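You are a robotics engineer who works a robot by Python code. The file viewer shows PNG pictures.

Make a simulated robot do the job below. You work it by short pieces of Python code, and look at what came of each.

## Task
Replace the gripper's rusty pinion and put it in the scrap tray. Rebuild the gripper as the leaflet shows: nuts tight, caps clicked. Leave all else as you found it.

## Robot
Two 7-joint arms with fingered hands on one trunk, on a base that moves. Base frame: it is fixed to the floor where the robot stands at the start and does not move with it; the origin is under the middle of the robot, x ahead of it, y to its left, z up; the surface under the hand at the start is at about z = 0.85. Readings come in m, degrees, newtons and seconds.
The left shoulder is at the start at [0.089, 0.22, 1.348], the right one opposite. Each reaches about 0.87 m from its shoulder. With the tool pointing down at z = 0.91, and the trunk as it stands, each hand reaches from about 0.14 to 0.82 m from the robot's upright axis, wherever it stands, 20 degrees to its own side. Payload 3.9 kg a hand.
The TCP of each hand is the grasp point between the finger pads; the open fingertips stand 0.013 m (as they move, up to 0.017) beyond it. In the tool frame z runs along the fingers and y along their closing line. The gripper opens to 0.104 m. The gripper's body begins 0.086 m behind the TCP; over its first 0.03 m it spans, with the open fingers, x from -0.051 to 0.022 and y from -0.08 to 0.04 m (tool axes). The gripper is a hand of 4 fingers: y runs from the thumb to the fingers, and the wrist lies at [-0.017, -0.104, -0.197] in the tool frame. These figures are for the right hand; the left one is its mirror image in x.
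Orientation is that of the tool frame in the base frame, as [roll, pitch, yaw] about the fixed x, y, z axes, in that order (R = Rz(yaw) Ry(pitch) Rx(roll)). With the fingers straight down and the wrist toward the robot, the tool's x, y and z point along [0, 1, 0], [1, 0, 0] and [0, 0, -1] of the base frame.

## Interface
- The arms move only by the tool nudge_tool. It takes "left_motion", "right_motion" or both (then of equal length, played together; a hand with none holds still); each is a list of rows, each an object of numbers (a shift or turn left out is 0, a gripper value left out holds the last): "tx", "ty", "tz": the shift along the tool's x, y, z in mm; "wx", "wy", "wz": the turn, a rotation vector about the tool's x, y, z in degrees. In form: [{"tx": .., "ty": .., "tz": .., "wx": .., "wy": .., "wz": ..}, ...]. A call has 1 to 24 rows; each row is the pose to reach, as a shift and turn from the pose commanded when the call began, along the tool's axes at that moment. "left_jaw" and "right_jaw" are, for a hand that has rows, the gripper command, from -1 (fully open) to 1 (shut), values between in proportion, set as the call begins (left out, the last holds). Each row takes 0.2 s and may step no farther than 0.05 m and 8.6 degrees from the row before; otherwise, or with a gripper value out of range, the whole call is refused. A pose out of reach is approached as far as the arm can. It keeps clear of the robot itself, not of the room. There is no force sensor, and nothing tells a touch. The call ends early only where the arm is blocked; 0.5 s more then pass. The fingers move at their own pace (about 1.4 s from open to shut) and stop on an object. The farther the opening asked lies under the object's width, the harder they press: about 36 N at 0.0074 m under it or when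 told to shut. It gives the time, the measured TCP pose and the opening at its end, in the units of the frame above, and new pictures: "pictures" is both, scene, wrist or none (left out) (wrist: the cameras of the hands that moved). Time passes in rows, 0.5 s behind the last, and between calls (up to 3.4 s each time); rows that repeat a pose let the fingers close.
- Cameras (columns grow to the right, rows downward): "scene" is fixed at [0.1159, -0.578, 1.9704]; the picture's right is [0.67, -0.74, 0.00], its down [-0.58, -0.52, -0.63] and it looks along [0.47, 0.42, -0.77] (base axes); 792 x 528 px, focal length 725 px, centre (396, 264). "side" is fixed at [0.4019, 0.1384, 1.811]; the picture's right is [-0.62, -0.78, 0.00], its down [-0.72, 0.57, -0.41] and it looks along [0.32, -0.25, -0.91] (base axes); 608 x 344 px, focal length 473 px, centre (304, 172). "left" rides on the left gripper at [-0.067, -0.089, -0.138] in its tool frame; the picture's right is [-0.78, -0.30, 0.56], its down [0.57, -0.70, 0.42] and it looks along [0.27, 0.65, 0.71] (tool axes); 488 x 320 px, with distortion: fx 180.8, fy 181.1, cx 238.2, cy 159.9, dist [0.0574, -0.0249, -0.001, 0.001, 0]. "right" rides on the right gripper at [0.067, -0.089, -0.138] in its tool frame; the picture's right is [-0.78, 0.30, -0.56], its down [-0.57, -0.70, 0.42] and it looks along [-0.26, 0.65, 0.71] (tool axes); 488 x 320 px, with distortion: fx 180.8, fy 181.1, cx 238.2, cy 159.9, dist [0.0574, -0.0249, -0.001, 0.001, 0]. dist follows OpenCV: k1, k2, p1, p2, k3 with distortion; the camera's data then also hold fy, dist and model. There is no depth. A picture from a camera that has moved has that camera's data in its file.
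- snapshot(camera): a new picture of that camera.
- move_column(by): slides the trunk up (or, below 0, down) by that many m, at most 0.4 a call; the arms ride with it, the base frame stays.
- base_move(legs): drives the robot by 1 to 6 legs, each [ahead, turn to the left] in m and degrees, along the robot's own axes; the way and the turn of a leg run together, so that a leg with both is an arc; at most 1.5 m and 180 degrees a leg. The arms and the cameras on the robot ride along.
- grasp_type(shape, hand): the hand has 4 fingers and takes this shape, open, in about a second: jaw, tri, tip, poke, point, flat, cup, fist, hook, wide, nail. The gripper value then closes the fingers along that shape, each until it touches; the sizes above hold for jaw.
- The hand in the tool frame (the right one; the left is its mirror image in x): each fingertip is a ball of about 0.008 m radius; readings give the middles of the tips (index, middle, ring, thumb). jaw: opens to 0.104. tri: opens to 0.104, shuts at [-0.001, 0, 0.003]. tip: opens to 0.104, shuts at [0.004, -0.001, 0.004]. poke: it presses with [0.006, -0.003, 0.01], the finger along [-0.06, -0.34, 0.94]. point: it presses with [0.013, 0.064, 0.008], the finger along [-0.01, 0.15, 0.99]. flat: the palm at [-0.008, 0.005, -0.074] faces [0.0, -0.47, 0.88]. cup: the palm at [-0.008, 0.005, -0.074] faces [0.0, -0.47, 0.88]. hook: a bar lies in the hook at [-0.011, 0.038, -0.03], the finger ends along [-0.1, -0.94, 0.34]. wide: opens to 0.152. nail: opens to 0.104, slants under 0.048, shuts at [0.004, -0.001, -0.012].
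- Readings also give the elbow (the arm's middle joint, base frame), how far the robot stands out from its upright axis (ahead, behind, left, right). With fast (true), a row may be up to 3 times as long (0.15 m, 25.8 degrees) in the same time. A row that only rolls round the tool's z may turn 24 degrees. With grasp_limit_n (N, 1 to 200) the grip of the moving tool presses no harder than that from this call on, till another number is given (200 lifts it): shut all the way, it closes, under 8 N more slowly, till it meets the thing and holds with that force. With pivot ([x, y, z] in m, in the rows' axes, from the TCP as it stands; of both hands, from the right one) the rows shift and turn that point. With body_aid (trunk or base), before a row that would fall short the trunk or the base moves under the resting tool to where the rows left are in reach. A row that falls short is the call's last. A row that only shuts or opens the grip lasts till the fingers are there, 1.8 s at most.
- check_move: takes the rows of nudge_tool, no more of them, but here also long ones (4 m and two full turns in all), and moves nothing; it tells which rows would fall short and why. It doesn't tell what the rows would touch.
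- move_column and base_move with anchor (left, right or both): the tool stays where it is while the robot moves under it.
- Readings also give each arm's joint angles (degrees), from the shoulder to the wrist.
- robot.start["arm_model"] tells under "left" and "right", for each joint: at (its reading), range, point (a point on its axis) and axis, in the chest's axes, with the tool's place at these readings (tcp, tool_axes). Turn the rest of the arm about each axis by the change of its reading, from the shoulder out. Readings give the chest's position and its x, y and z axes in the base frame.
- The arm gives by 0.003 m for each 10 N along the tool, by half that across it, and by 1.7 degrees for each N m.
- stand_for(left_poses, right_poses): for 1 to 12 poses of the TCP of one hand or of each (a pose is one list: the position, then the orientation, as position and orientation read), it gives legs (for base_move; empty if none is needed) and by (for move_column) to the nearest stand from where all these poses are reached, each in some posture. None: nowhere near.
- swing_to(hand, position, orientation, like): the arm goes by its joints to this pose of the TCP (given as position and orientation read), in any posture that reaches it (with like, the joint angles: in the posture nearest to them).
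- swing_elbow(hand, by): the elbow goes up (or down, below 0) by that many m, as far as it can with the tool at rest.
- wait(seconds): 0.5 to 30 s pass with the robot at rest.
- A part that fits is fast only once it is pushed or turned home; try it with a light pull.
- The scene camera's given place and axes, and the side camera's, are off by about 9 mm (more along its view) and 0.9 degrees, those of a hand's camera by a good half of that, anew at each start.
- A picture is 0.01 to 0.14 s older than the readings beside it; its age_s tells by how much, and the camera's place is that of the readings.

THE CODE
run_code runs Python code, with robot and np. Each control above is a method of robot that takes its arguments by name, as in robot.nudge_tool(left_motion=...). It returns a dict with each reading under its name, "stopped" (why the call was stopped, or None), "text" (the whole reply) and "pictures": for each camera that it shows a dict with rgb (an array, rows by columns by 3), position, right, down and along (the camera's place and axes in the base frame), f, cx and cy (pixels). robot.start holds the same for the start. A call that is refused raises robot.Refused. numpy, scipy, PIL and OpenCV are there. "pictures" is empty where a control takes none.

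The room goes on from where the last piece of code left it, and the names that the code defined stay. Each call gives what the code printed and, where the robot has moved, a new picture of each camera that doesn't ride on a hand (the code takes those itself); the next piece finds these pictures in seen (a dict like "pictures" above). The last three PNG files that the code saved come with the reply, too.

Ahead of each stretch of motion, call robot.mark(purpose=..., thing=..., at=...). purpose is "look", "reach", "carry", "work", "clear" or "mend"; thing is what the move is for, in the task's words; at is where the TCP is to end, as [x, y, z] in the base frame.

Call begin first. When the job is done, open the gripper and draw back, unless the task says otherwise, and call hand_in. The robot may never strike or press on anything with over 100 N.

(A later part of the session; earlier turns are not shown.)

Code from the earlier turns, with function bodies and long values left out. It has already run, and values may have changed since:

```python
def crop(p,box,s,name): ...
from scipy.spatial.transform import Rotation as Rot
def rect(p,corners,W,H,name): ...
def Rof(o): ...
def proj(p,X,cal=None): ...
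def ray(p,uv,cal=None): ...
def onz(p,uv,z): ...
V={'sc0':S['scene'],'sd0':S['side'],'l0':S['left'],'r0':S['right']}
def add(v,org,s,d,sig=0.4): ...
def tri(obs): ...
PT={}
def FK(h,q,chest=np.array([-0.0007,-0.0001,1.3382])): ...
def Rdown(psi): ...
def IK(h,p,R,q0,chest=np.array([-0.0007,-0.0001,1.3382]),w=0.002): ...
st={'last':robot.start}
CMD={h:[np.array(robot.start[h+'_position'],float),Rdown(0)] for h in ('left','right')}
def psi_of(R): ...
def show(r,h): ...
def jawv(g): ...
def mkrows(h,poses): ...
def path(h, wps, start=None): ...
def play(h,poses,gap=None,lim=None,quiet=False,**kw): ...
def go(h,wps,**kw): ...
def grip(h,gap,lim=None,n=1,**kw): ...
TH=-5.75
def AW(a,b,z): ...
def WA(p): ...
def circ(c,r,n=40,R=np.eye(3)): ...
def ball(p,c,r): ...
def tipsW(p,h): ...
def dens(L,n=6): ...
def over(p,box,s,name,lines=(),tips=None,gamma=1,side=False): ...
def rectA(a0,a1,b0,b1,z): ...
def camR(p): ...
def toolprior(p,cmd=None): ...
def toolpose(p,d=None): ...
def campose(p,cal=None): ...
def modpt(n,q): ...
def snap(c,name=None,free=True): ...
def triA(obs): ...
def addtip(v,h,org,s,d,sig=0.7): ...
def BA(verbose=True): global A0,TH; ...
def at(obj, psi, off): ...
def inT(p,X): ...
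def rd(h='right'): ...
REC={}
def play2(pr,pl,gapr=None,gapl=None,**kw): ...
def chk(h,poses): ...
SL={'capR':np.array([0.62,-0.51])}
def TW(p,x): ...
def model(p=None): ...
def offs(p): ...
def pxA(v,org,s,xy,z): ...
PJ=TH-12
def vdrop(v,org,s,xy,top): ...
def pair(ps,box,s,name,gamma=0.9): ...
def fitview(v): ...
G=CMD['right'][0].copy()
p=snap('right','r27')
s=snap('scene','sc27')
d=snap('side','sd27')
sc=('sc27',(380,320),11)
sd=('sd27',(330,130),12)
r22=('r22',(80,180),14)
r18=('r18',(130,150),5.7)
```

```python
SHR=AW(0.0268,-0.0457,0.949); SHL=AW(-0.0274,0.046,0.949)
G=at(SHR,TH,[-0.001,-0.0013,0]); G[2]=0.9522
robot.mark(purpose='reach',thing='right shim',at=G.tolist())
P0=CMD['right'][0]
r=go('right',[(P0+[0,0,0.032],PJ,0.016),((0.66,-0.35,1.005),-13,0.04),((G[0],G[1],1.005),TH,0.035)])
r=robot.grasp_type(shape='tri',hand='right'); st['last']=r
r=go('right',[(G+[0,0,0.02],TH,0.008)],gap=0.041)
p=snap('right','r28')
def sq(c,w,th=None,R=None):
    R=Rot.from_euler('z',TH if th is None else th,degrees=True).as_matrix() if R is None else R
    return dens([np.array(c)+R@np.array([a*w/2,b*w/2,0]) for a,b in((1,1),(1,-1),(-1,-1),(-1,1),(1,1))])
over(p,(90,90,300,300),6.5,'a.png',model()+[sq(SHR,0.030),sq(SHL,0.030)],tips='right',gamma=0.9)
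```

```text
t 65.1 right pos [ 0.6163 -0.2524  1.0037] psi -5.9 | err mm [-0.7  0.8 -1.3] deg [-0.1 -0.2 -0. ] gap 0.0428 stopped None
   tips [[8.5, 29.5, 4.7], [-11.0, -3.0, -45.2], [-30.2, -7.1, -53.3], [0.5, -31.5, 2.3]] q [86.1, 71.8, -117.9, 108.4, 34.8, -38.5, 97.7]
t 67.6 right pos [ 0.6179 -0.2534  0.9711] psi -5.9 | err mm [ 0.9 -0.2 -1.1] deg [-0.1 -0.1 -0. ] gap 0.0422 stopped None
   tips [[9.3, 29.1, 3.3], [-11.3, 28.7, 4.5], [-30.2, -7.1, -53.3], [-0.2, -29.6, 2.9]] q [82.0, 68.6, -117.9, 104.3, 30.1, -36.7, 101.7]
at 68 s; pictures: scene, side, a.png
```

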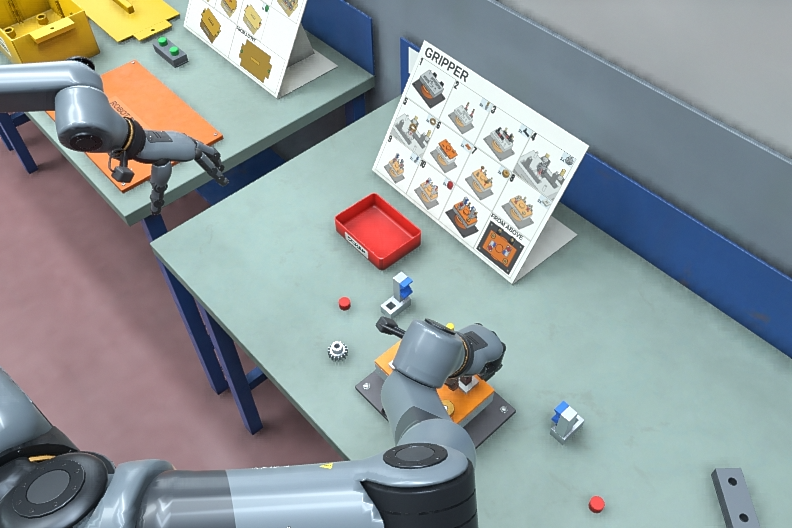

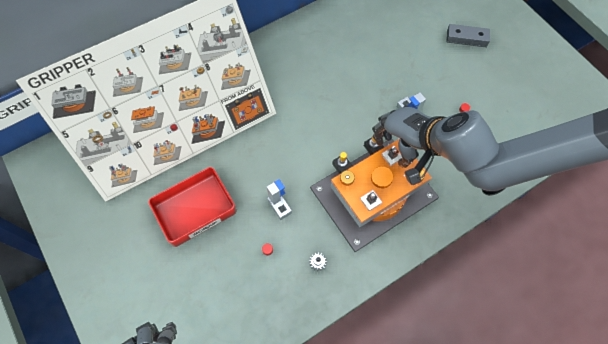

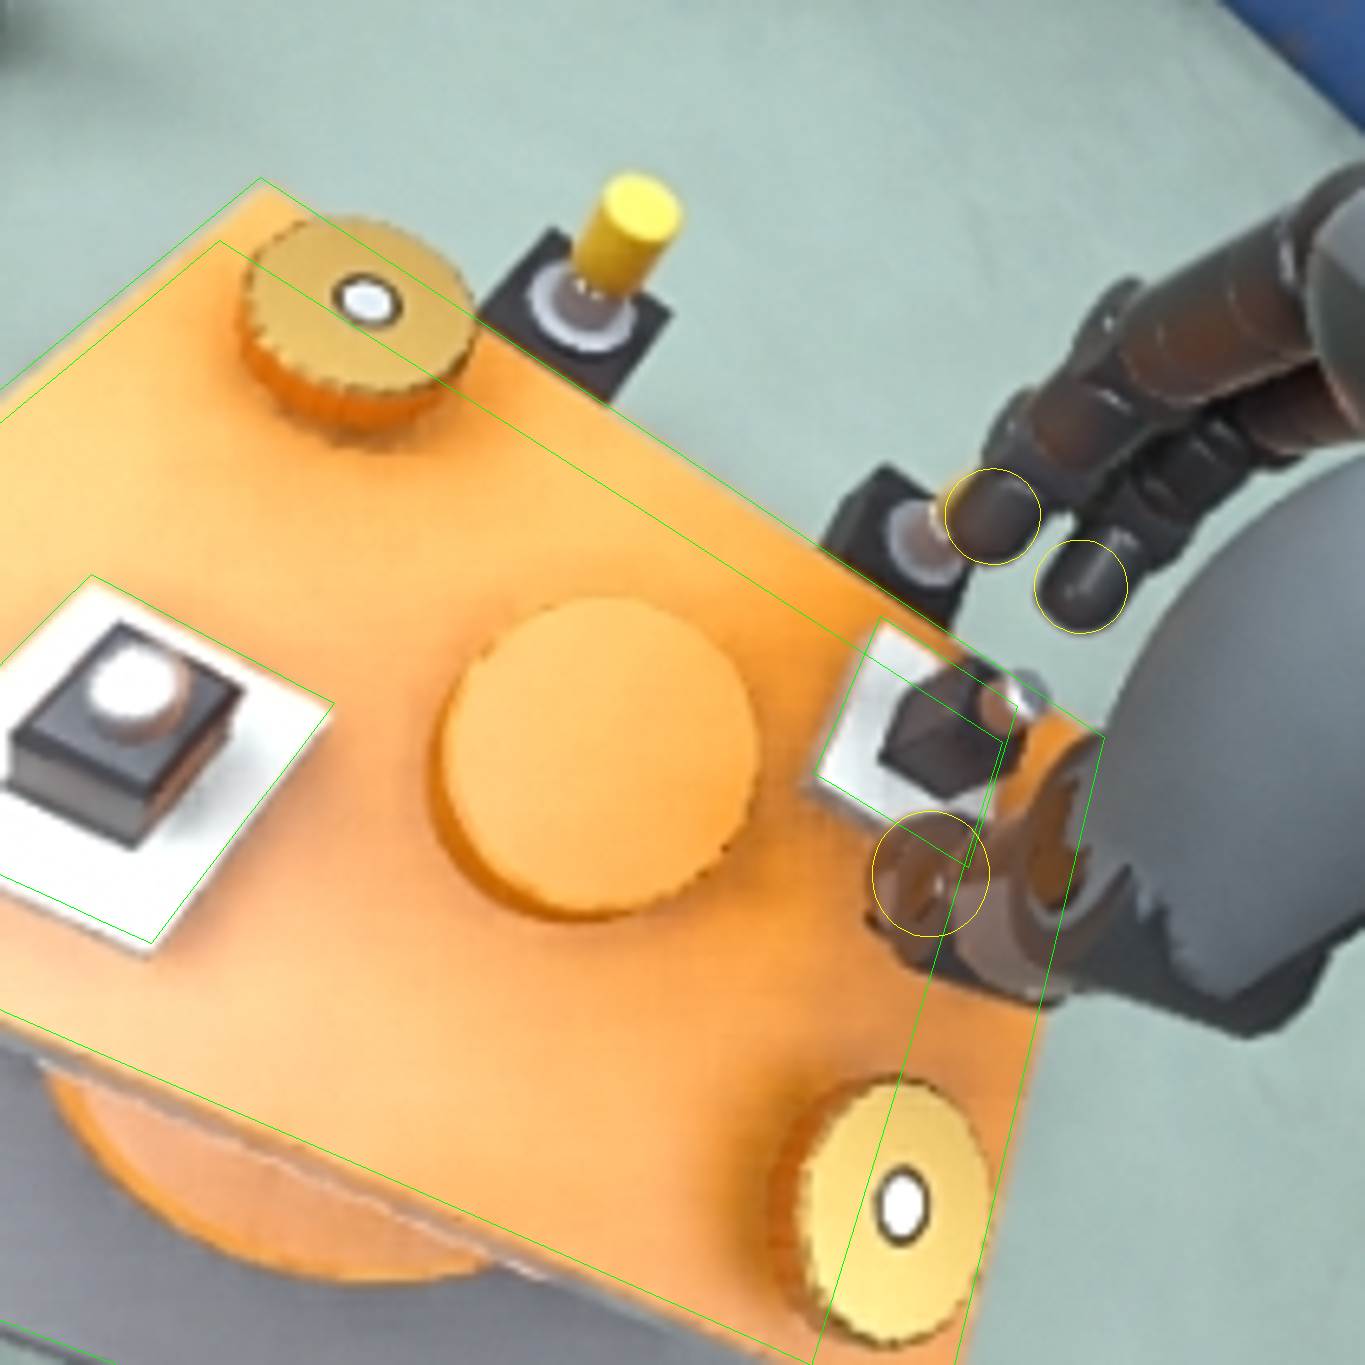

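```python
add('r28',(90,90),6.5,dict(cFL=(262,181),nutL=(367,299),nutR=(902,1205),sL=(642,207),pinL=(134,680),pinR=(1026,692),boss=(602,753)),0.35)
add('r22',(80,180),14,dict(pinL=(531,403))); add('r22',(110,110),6.5,dict(boss=(375,607))); add('r15',(110,90),6,dict(pinL=(538,868)))
add('sc27',(380,320),11,dict(pinL=(232,382),pinR=(951,563),boss=(589,567),nutL=(477,157),nutR=(717,965),cFL=(447,45),cFR=(1258,768),sL=(771,68),sR=(1159,401)))
add('sd27',(330,130),12,dict(pinL=(518,778),pinR=(778,234),boss=(629,560),cNL=(383,1108)))
BA(); print({n:np.round(WA(PT[n])*1000,1) for n in('pinL','pinR','boss')})
for xy in[(883,617),(816,773),(92,577),(335,707),(148,953)]: print(pxA('r28',(90,90),6.5,xy,0.949))
print(offs(V['r28']))
pair([V['r28']],(205,175,265,235),18,'a.png',1.3)
```

```text
rms 0.62 TH -5.94
scene [-6.4 -1.2 11.5] [-0.29 -0.49  0.69] sd [3.3 2.7 2.7]
side [-2.7  3.3  6.5] [-0.37  0.01  0.17] sd [2.6 2.7 2.2]
left [2.  0.4 2.4] [-0.05  0.02 -0.03] sd [0.9 0.9 0.9]
right [-3.3 -1.6 -4.4] [-0.29 -0.22  0.56] sd [0.5 0.5 0.6]
l0 [-0. -0. -0.]; r0 [-0.  -1.1  0.3]; r1 [ 0.  -0.4  0.1]; r2 [-0.   0.2  0.4]; r3 [-0.3 -0.  -0.3]; r9 [-0.3 -0.  -0.1]; r8 [-0.1  0.1 -0.2]; r10 [ 0.  -0.2  0.1]; r15 [ 0.2 -0.  -0. ]; r22 [0.  0.6 0.1]; r18 [ 0.2  0.2 -0.2]; r28 [0.5 0.2 0. ]; 
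x0=593.5±0.2 y0=-206.1±0.2 th=-103.7±2.3 ba=84.0±0.3 bb=109.1±0.3 bz=857.6±1.0 ta=70.1±0.3 tb=95.0±0.3 tz=859.5±1.0 ca=52.0±0.2 cb=85.1±0.2 cz=941.0±0.7 na=34.2±0.2 nb=60.0±0.2 nz=957.9±0.7 ka=27.6±0.2 kbL=45.5±0.3 kbR=45.5±0.4 kz=984.3±0.7 ja0=-8.6±0.3 ja1=12.5±0.2 jo=10.0±0.4 ji=-7.5±0.4 jp=-19.0±0.4 jz=1028.8±0.6 sa=76.7±0.3 sb=39.9±0.2 sz=959.7±0.8 bo=5.0±0.2
{'boss': [592.8, -205.8, 950.9], 'capRt': [621.7, -512.1, 861.3], 'lfBL': [940.8, 255.5, 854.7], 'lfBR': [886.8, -161.4, 854.2], 'lfTL': [1089.6, 235.8, 1116.1], 'lfTR': [1035.3, -180.7, 1115.6], 'pin': [557.0, -16.4, 876.1], 'pinL': [571.0, -157.1, 977.7], 'pinR': [615.1, -253.5, 978.2]}
bad [('r1', 'cNR', 1.6), ('r2', 'capR', 1.1), ('r9', 'capRt', 1.2), ('r22', 'cFL', 0.9), ('r28', 'boss', 0.8)]
{'pinL': array([-27.5,  46.4, 977.7]), 'pinR': array([ 26.4, -44.9, 978.2]), 'boss': array([ -0.8,   0.2, 950.9])}
[ 42.7 -30.5 949. ]
[ 12.7 -30.2 949. ]
[-12.   61.4 949. ]
[-12.   31.4 949. ]
[-42.6  31.3 949. ]
[ 0.0009  0.0003 -0.0006]
at 68 s; pictures: a.png
```

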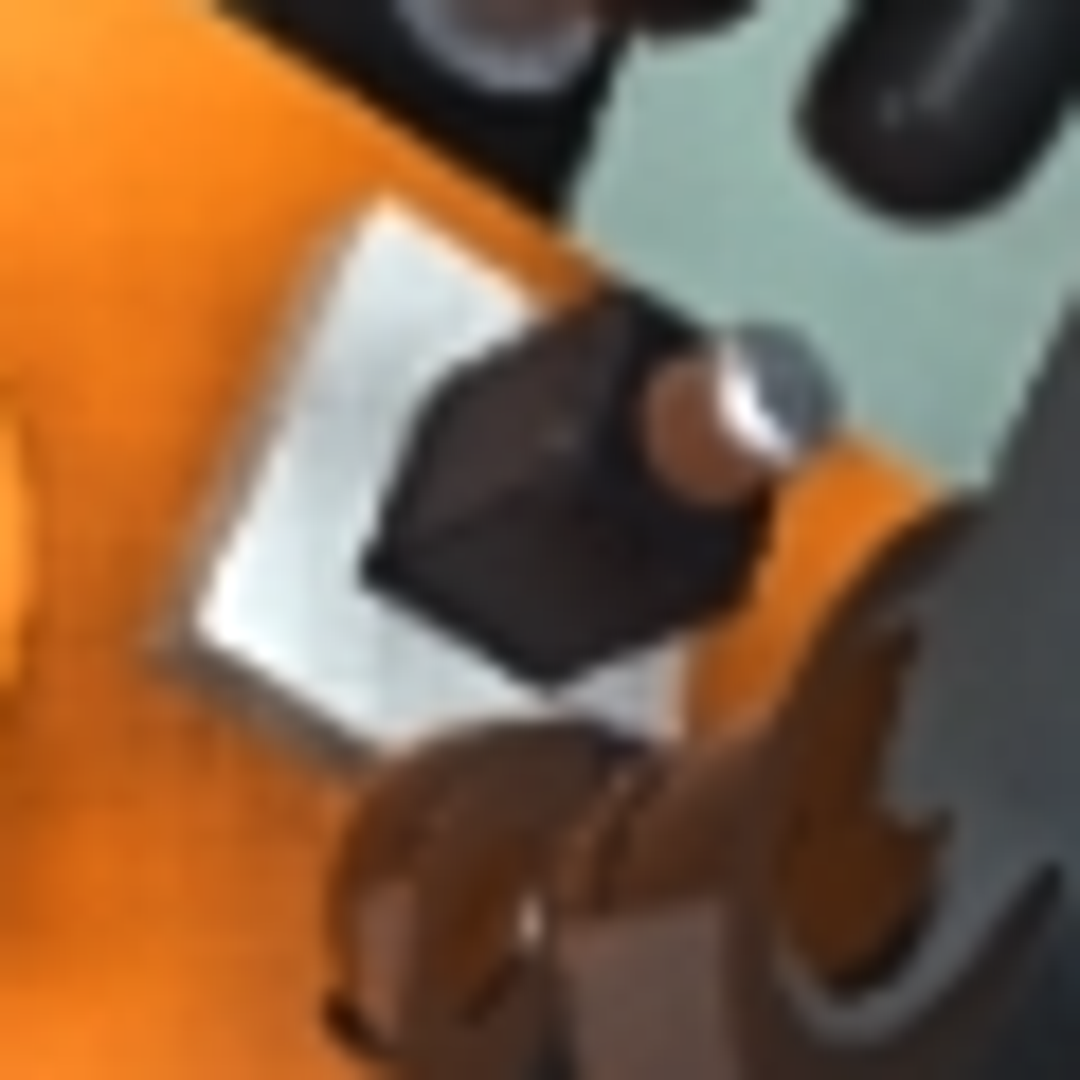

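```python
top=onz(V['r28'],np.array([205,175])+np.array([195,625])/18,0.949); print(top-vdrop('r28',(205,175),18,(145,652),top))
SHR=AW(0.0275,-0.0453,0.949); SHL=AW(-0.0272,0.0462,0.949)
G=at(SHR,TH,[-0.001,-0.0011,0]); G[2]=0.9527; G[:2]-=0.7*offs(V['r28'])[:2]
r=go('right',[(G+[0,0,0.006],TH,0.007),(G,TH,0.003)])
p0=snap('right','r29',free=False)
r=grip('right',0,lim=5)
p=snap('right','r30',free=False)
pair([p0,p],(200,150,290,250),10,'a.png',0.8)
```

```text
[0.0001 0.0001 0.0061]
t 68.7 right pos [ 0.6164 -0.2518  0.9552] psi -5.9 | err mm [-0.3  1.5  2.5] deg [-0.  -0.1  0. ] gap 0.0409 stopped None
   tips [[9.1, 27.8, 4.3], [-11.3, 28.7, 4.5], [-30.4, -6.5, -54.3], [-0.2, -29.6, 2.9]] q [79.2, 67.0, -117.0, 102.0, 27.9, -36.1, 103.2]
t 69.8 right pos [ 0.6167 -0.2518  0.955 ] psi -5.9 | err mm [-0.   1.5  2.3] deg [ 0.2 -0.   0. ] gap 0.0241 stopped None
   tips [[9.3, 19.8, 4.1], [-11.3, 17.7, 4.3], [-30.4, -6.5, -54.3], [-0.4, -25.7, 2.1]] q [79.4, 67.0, -117.1, 102.1, 28.4, -35.8, 102.9]
at 70 s; pictures: scene, side, a.png
```

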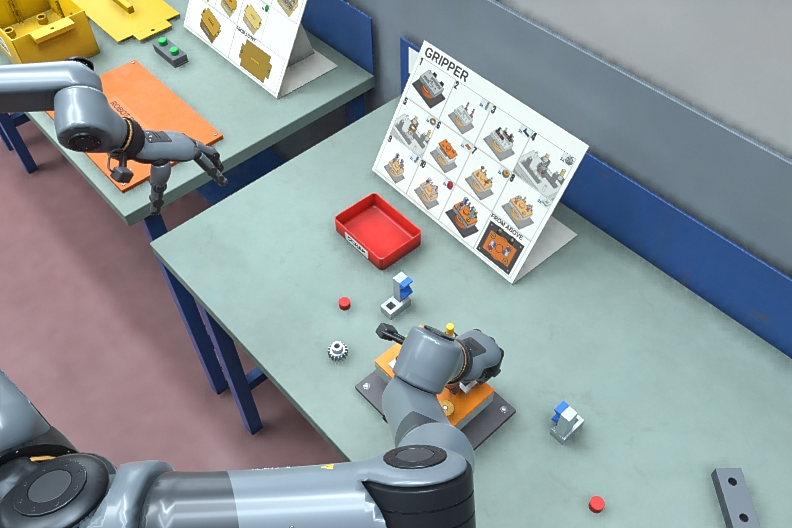

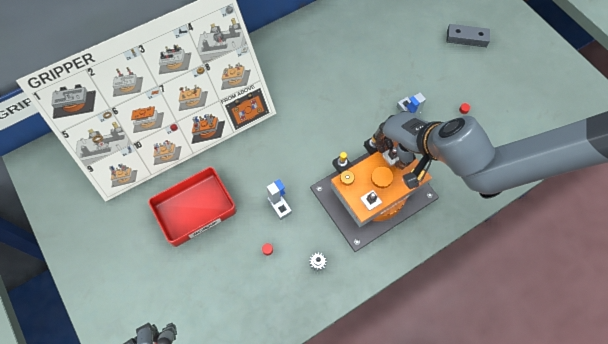

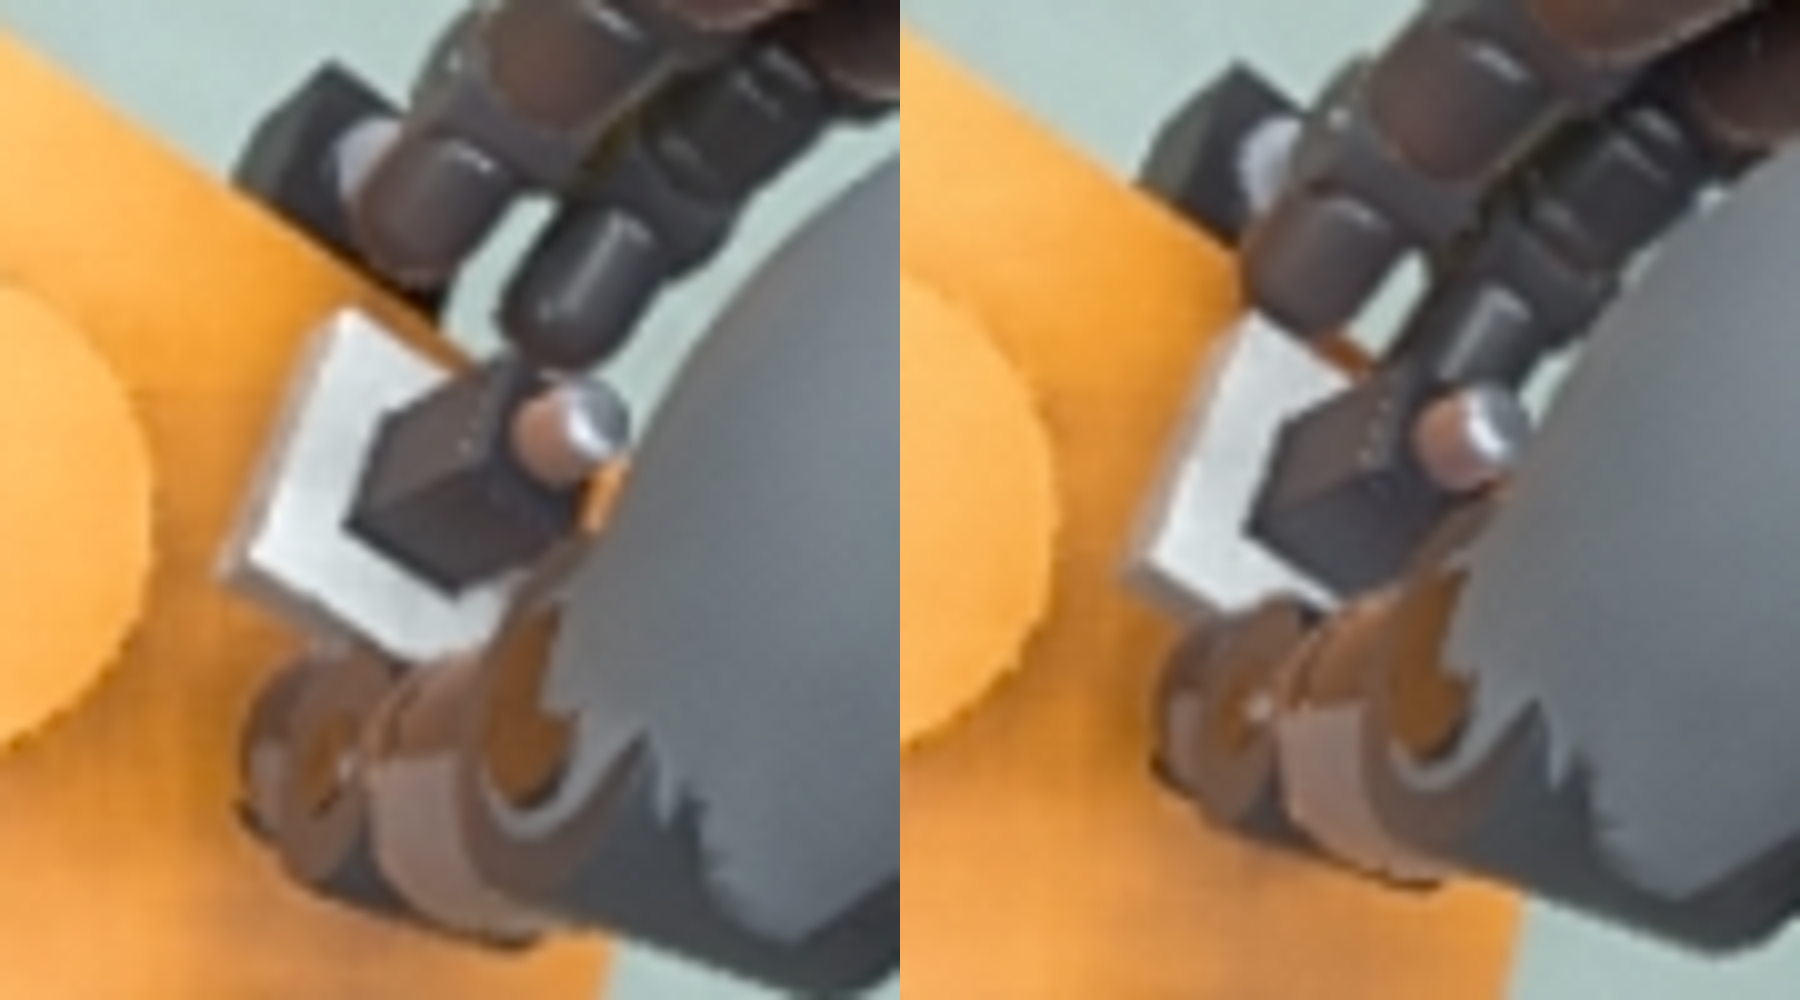

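```python
p=snap('right','r30',free=False)
over(p,(70,80,290,320),6,'a.png',model()+[circ(PT['nutL'],0.004),circ(PT['nutR'],0.004),circ(PT['sL'],0.006),circ(PT['pinL'],0.0035),circ(PT['pinR'],0.0035)],tips='right',gamma=0.9)
print(p['tool0'][0])
```

```text
[ 0.617  -0.2514  0.9552]
at 70 s; pictures: a.png
```

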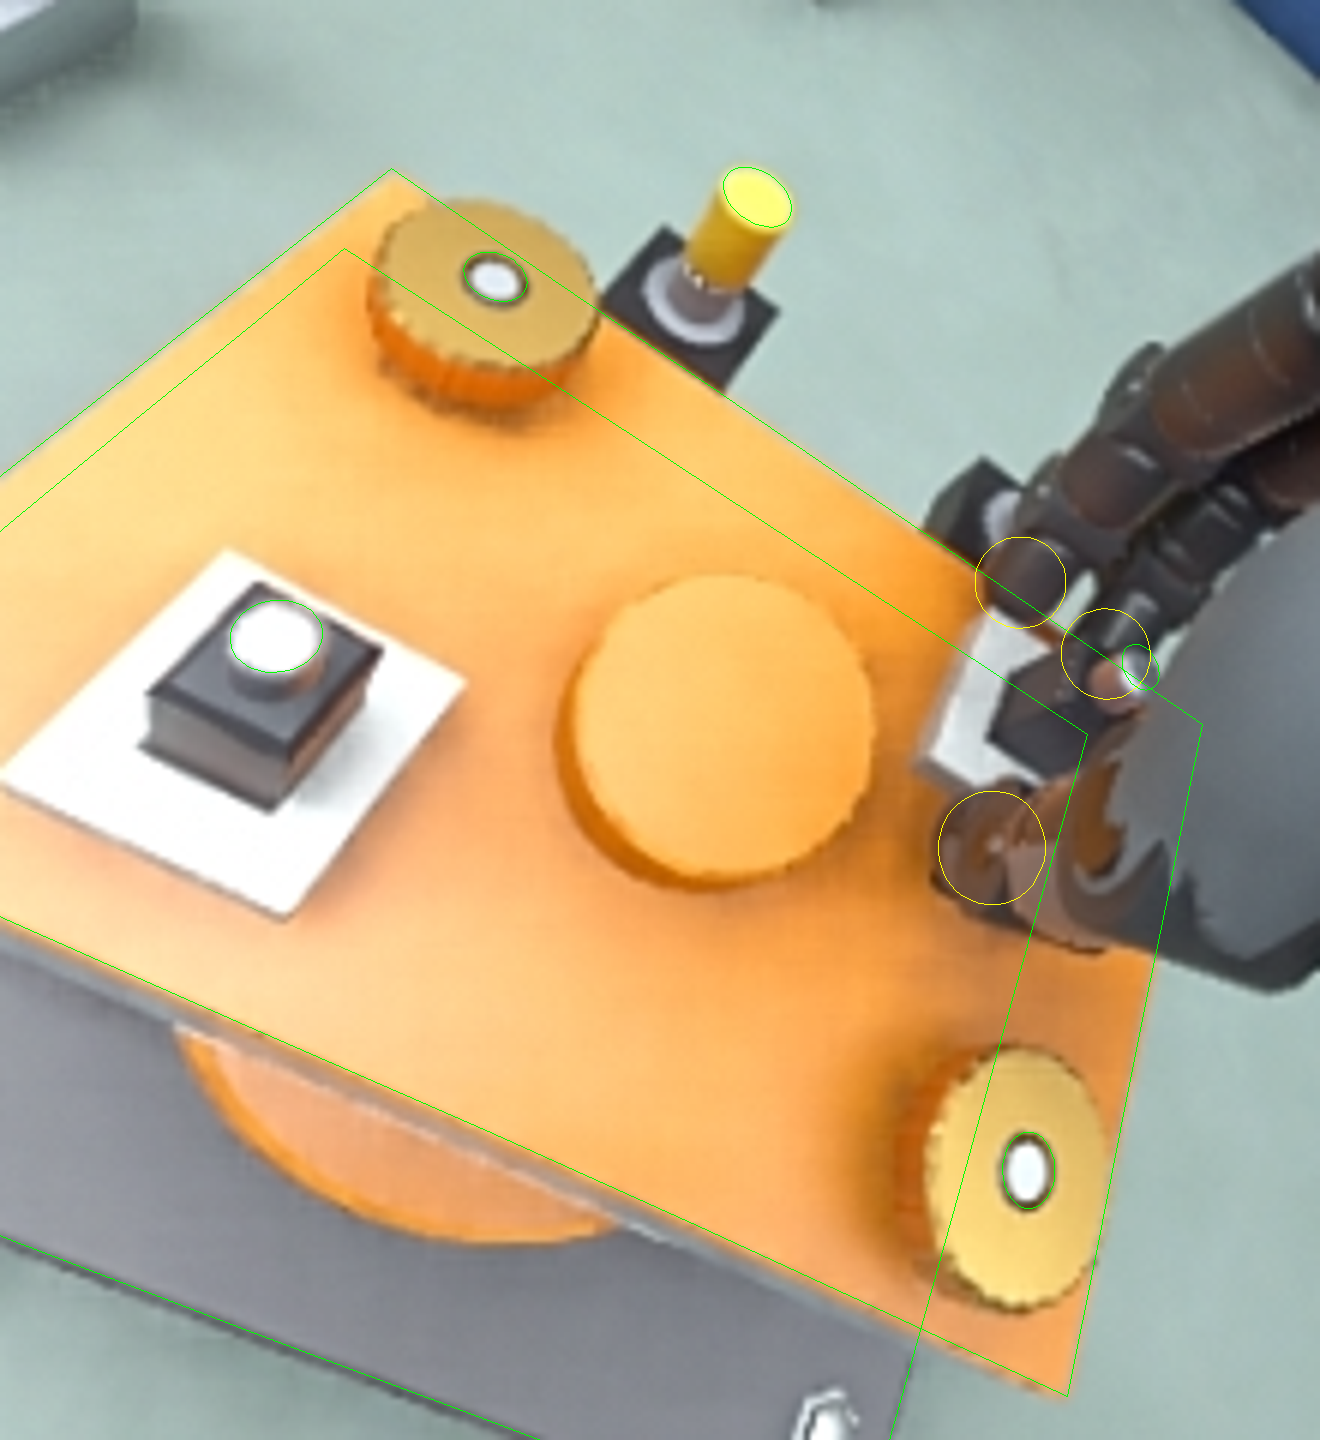

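```python
robot.mark(purpose='mend',thing='right shim',at=(G+[0,0,0.03]).tolist())
r=go('right',[(G+[0,0,0.002],TH,0.001)],gap=0.041,quiet=True)
r=go('right',[(G+[0,0,0.032],TH,0.015)])
r=robot.grasp_type(shape='nail',hand='right'); st['last']=r; show(r,'right')
r=go('right',[(G+[0,0,0.022],TH,0.002)],gap=0.040)
p=snap('right','r31')
over(p,(190,120,320,270),6.5,'a.png',[sq(SHR,0.030)],tips='right',gamma=0.7,side=True)
d=snap('side'); crop(d,(350,100,450,190),10,'b.png')
```

```text
t 71.6 right pos [ 0.6162 -0.2524  0.9846] psi -6.0 | err mm [-0.5  0.9 -0.1] deg [ 0.1 -0.1 -0.1] gap 0.0419 stopped None
   tips [[8.3, 28.1, 3.9], [-11.5, 28.0, 3.8], [-30.4, -6.5, -54.3], [-0.2, -30.3, 3.3]] q [84.0, 69.8, -118.7, 105.9, 31.8, -36.8, 100.7]
t 72.5 right pos [ 0.6173 -0.2535  0.9843] psi -6.0 | err mm [ 0.6 -0.2 -0.4] deg [ 0.1 -0.1 -0.1] gap 0.0942 stopped None
   tips [[12.4, 53.6, 4.2], [-10.8, -4.8, -41.1], [-30.4, -6.5, -54.3], [0.1, -59.9, 0.7]] q [84.2, 69.8, -118.7, 105.9, 31.9, -36.9, 100.5]
t 74.1 right pos [ 0.6182 -0.2536  0.9749] psi -5.9 | err mm [ 1.5 -0.3  0.2] deg [ 0.1 -0.1  0. ] gap 0.0423 stopped None
   tips [[9.8, 28.4, -11.7], [-11.0, -3.9, -46.3], [-29.5, -7.3, -53.9], [1.3, -28.4, -13.4]] q [82.6, 68.9, -118.3, 104.6, 30.6, -36.5, 101.4]
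at 74 s; pictures: scene, side, a.png, b.png
```

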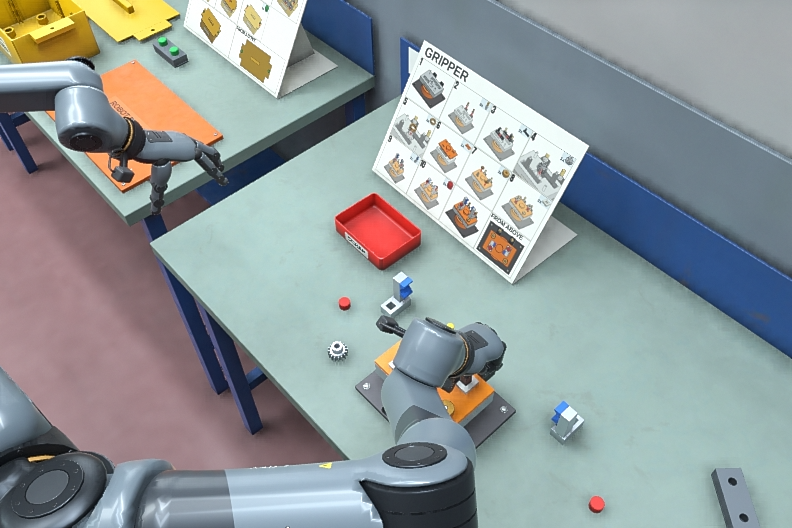

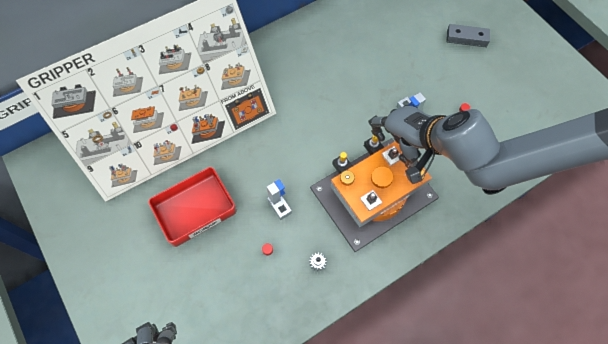

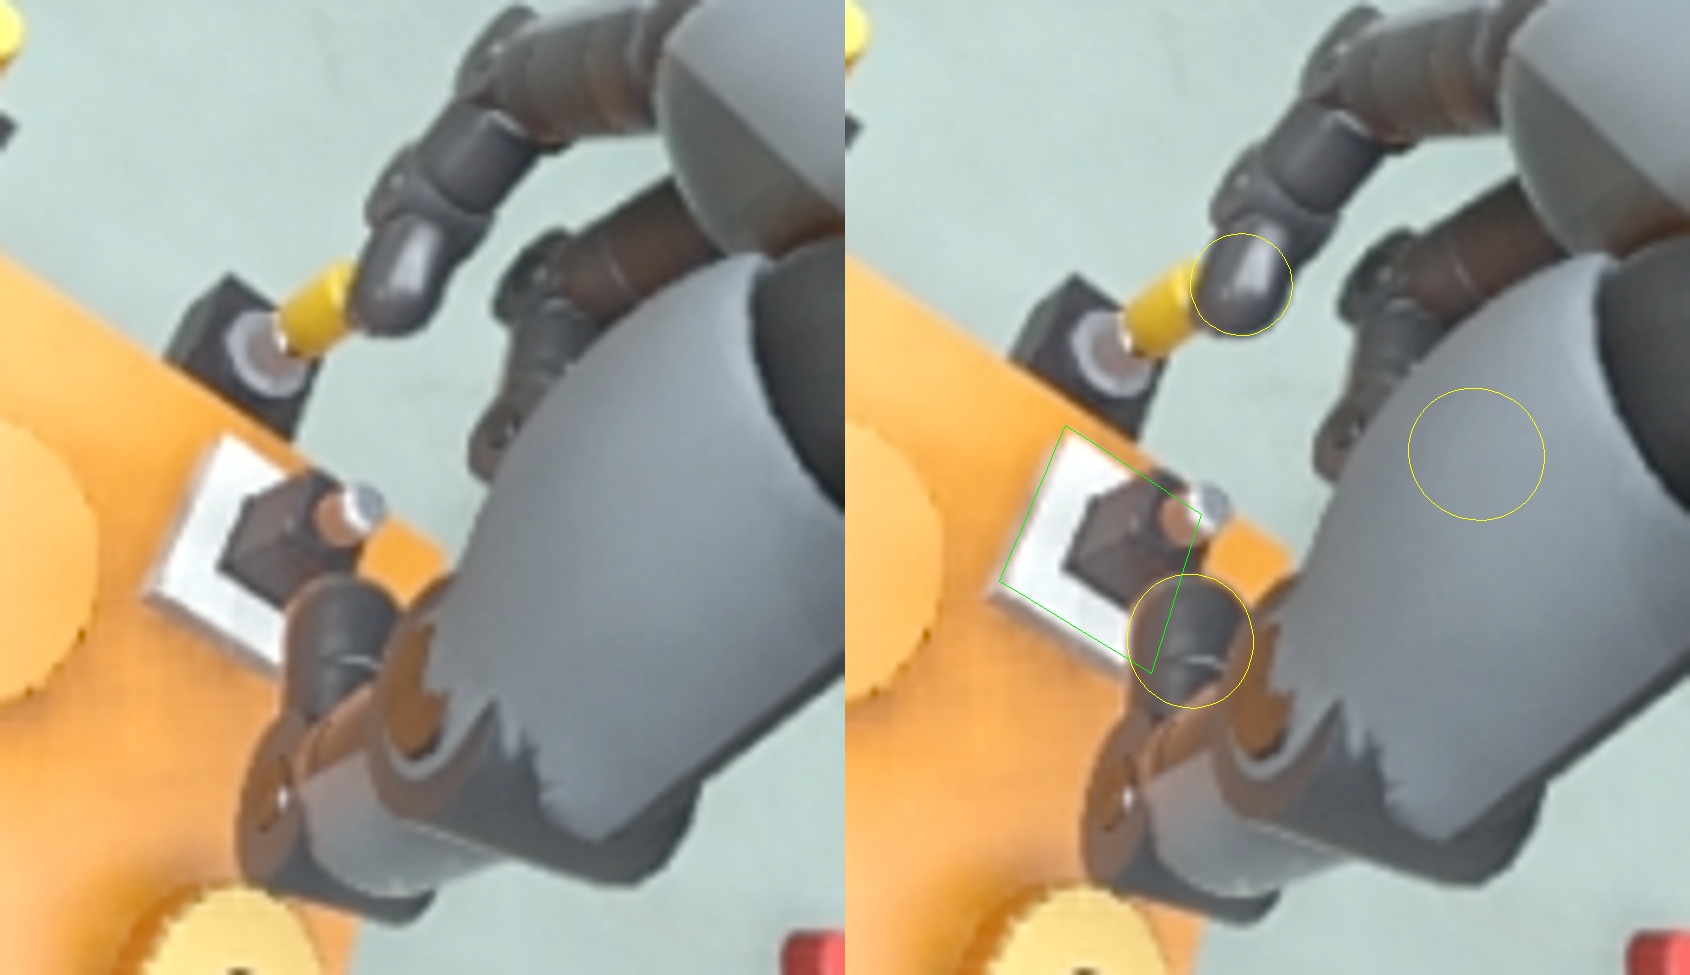

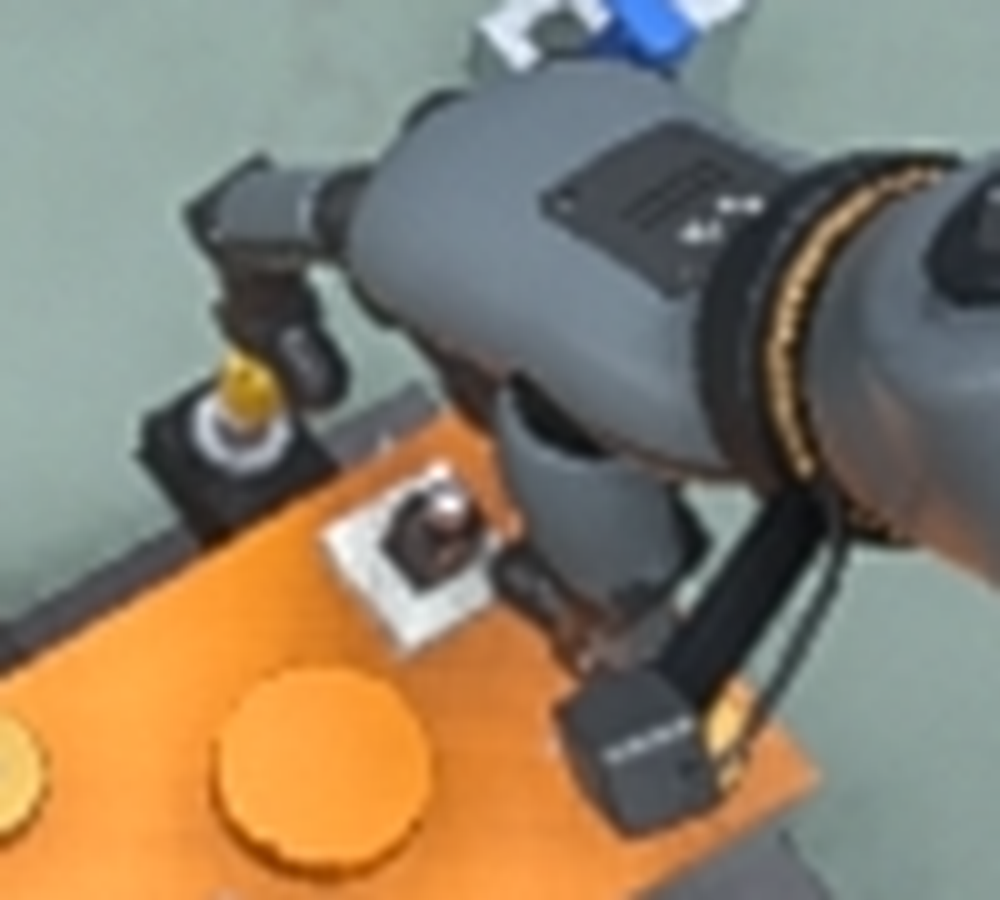

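```python
PN=TH+90-10.7
G=at(SHR,PN,[0.006,0.0,0]); G[2]=0.9405; G[0]-=0.0006
robot.mark(purpose='reach',thing='right shim',at=G.tolist())
pr=path('right',[(G+[0,0,0.030],PN,0.02),(G+[0,0,0.010],PN,0.01)])
r=play('right',pr)
p=snap('right','r32')
over(p,(190,120,320,270),6.5,'a.png',model()+[sq(SHR,0.030),circ(PT['pinR'],0.0035)],tips='right',gamma=0.7,side=True)
d=snap('side'); crop(d,(350,100,450,190),10,'b.png')
```

```text
t 77.0 right pos [ 0.6215 -0.2551  0.9491] psi 73.3 | err mm [ 0.2  0.6 -1.4] deg [ 0.1 -0.  -0.1] gap 0.04 stopped None
   tips [[9.5, 27.8, -11.9], [-11.0, -3.9, -46.3], [-29.5, -7.3, -53.9], [2.0, -29.2, -13.2]] q [82.1, 55.4, -131.8, 63.9, 8.1, 43.2, 67.3]
at 77 s; pictures: scene, side, a.png, b.png
```

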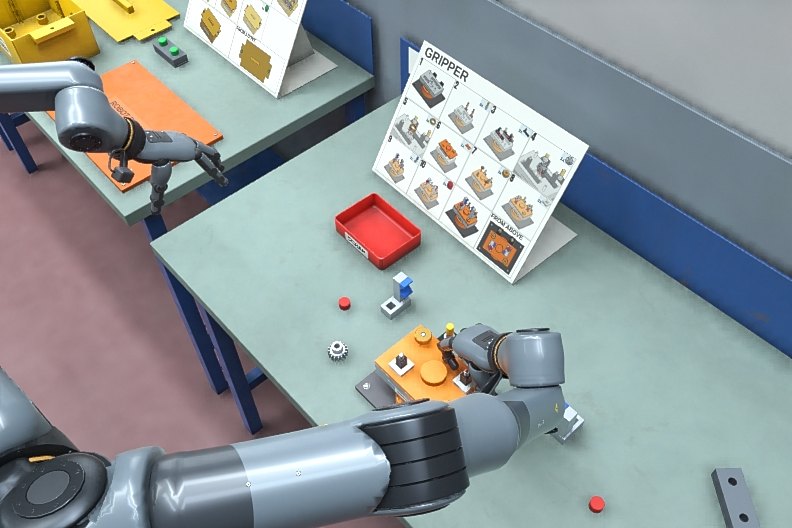

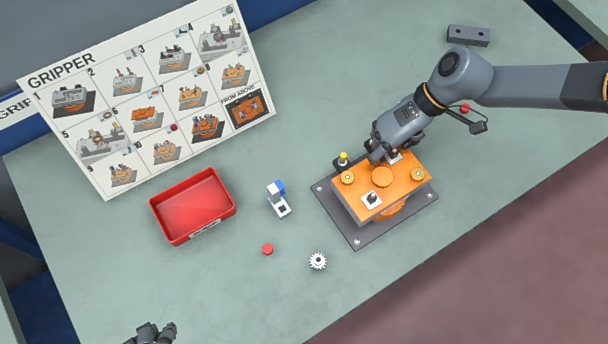

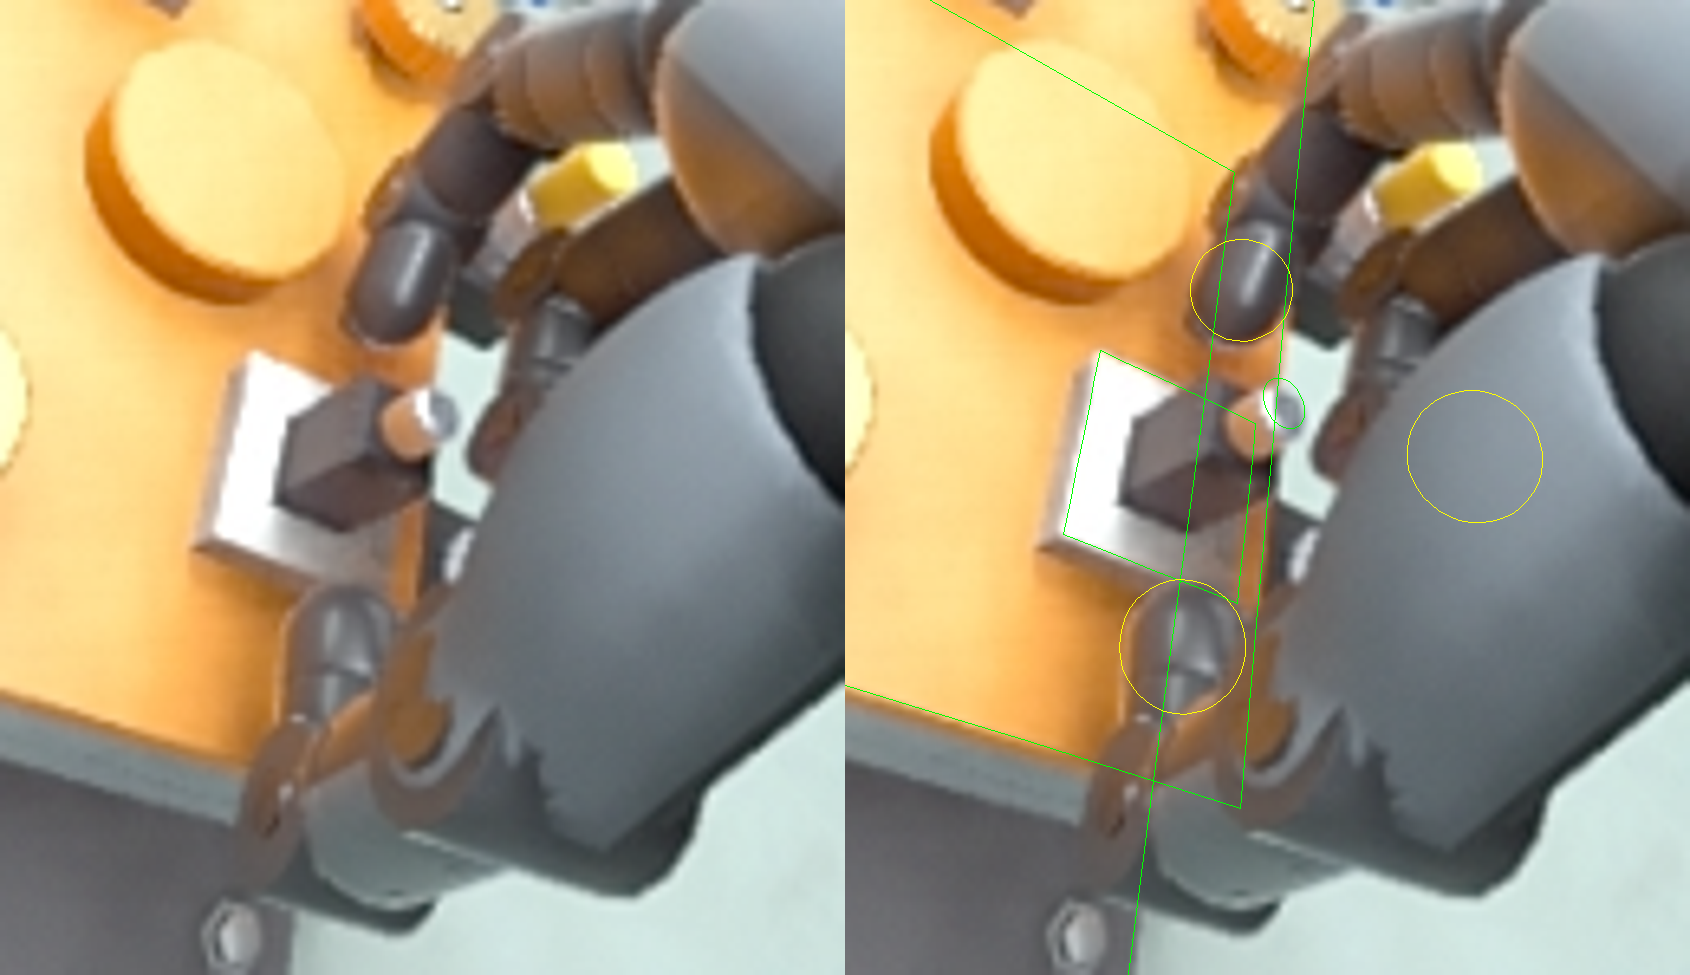

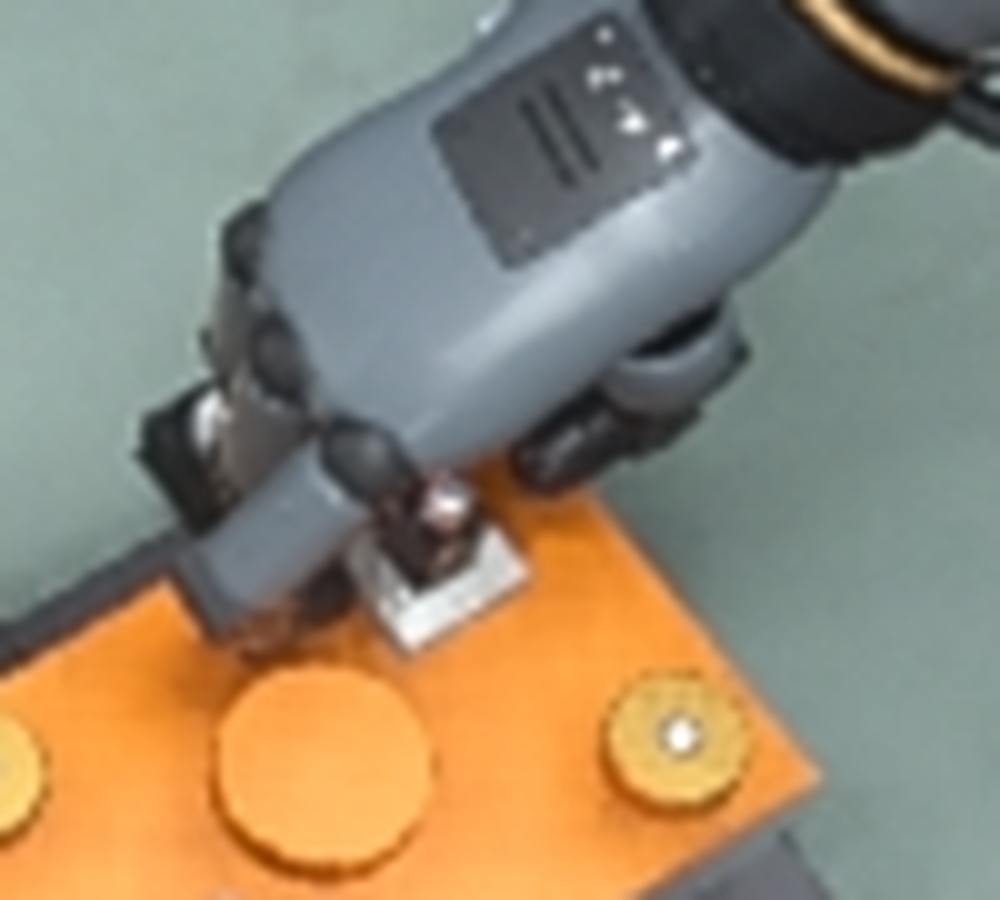

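```python
G[2]=0.9408
r=go('right',[(G,PN,0.0035)])
p0=snap('right','r33',free=False)
r=grip('right',0,lim=5)
p=snap('right','r34',free=False)
pair([p0,p],(205,140,295,245),9,'a.png',0.8)
```

```text
t 77.9 right pos [ 0.6213 -0.2555  0.9405] psi 73.2 | err mm [ 0.   0.2 -0.3] deg [ 0.1 -0.1 -0.2] gap 0.04 stopped None
   tips [[9.5, 27.8, -11.9], [-11.0, -3.9, -46.3], [-29.5, -7.3, -53.9], [2.0, -29.2, -13.2]] q [78.4, 55.2, -127.1, 61.3, 3.9, 43.5, 69.0]
t 79.4 right pos [ 0.6215 -0.2547  0.9418] psi 73.2 | err mm [0.2 1.  1. ] deg [ 0.1 -0.1 -0.2] gap 0.0253 stopped None
   tips [[8.7, 18.6, -12.7], [-11.2, -3.2, -51.0], [-29.7, -7.5, -58.9], [0.0, -21.0, -12.8]] q [78.4, 55.3, -127.1, 61.4, 3.8, 43.5, 69.0]
at 79 s; pictures: scene, side, a.png
```

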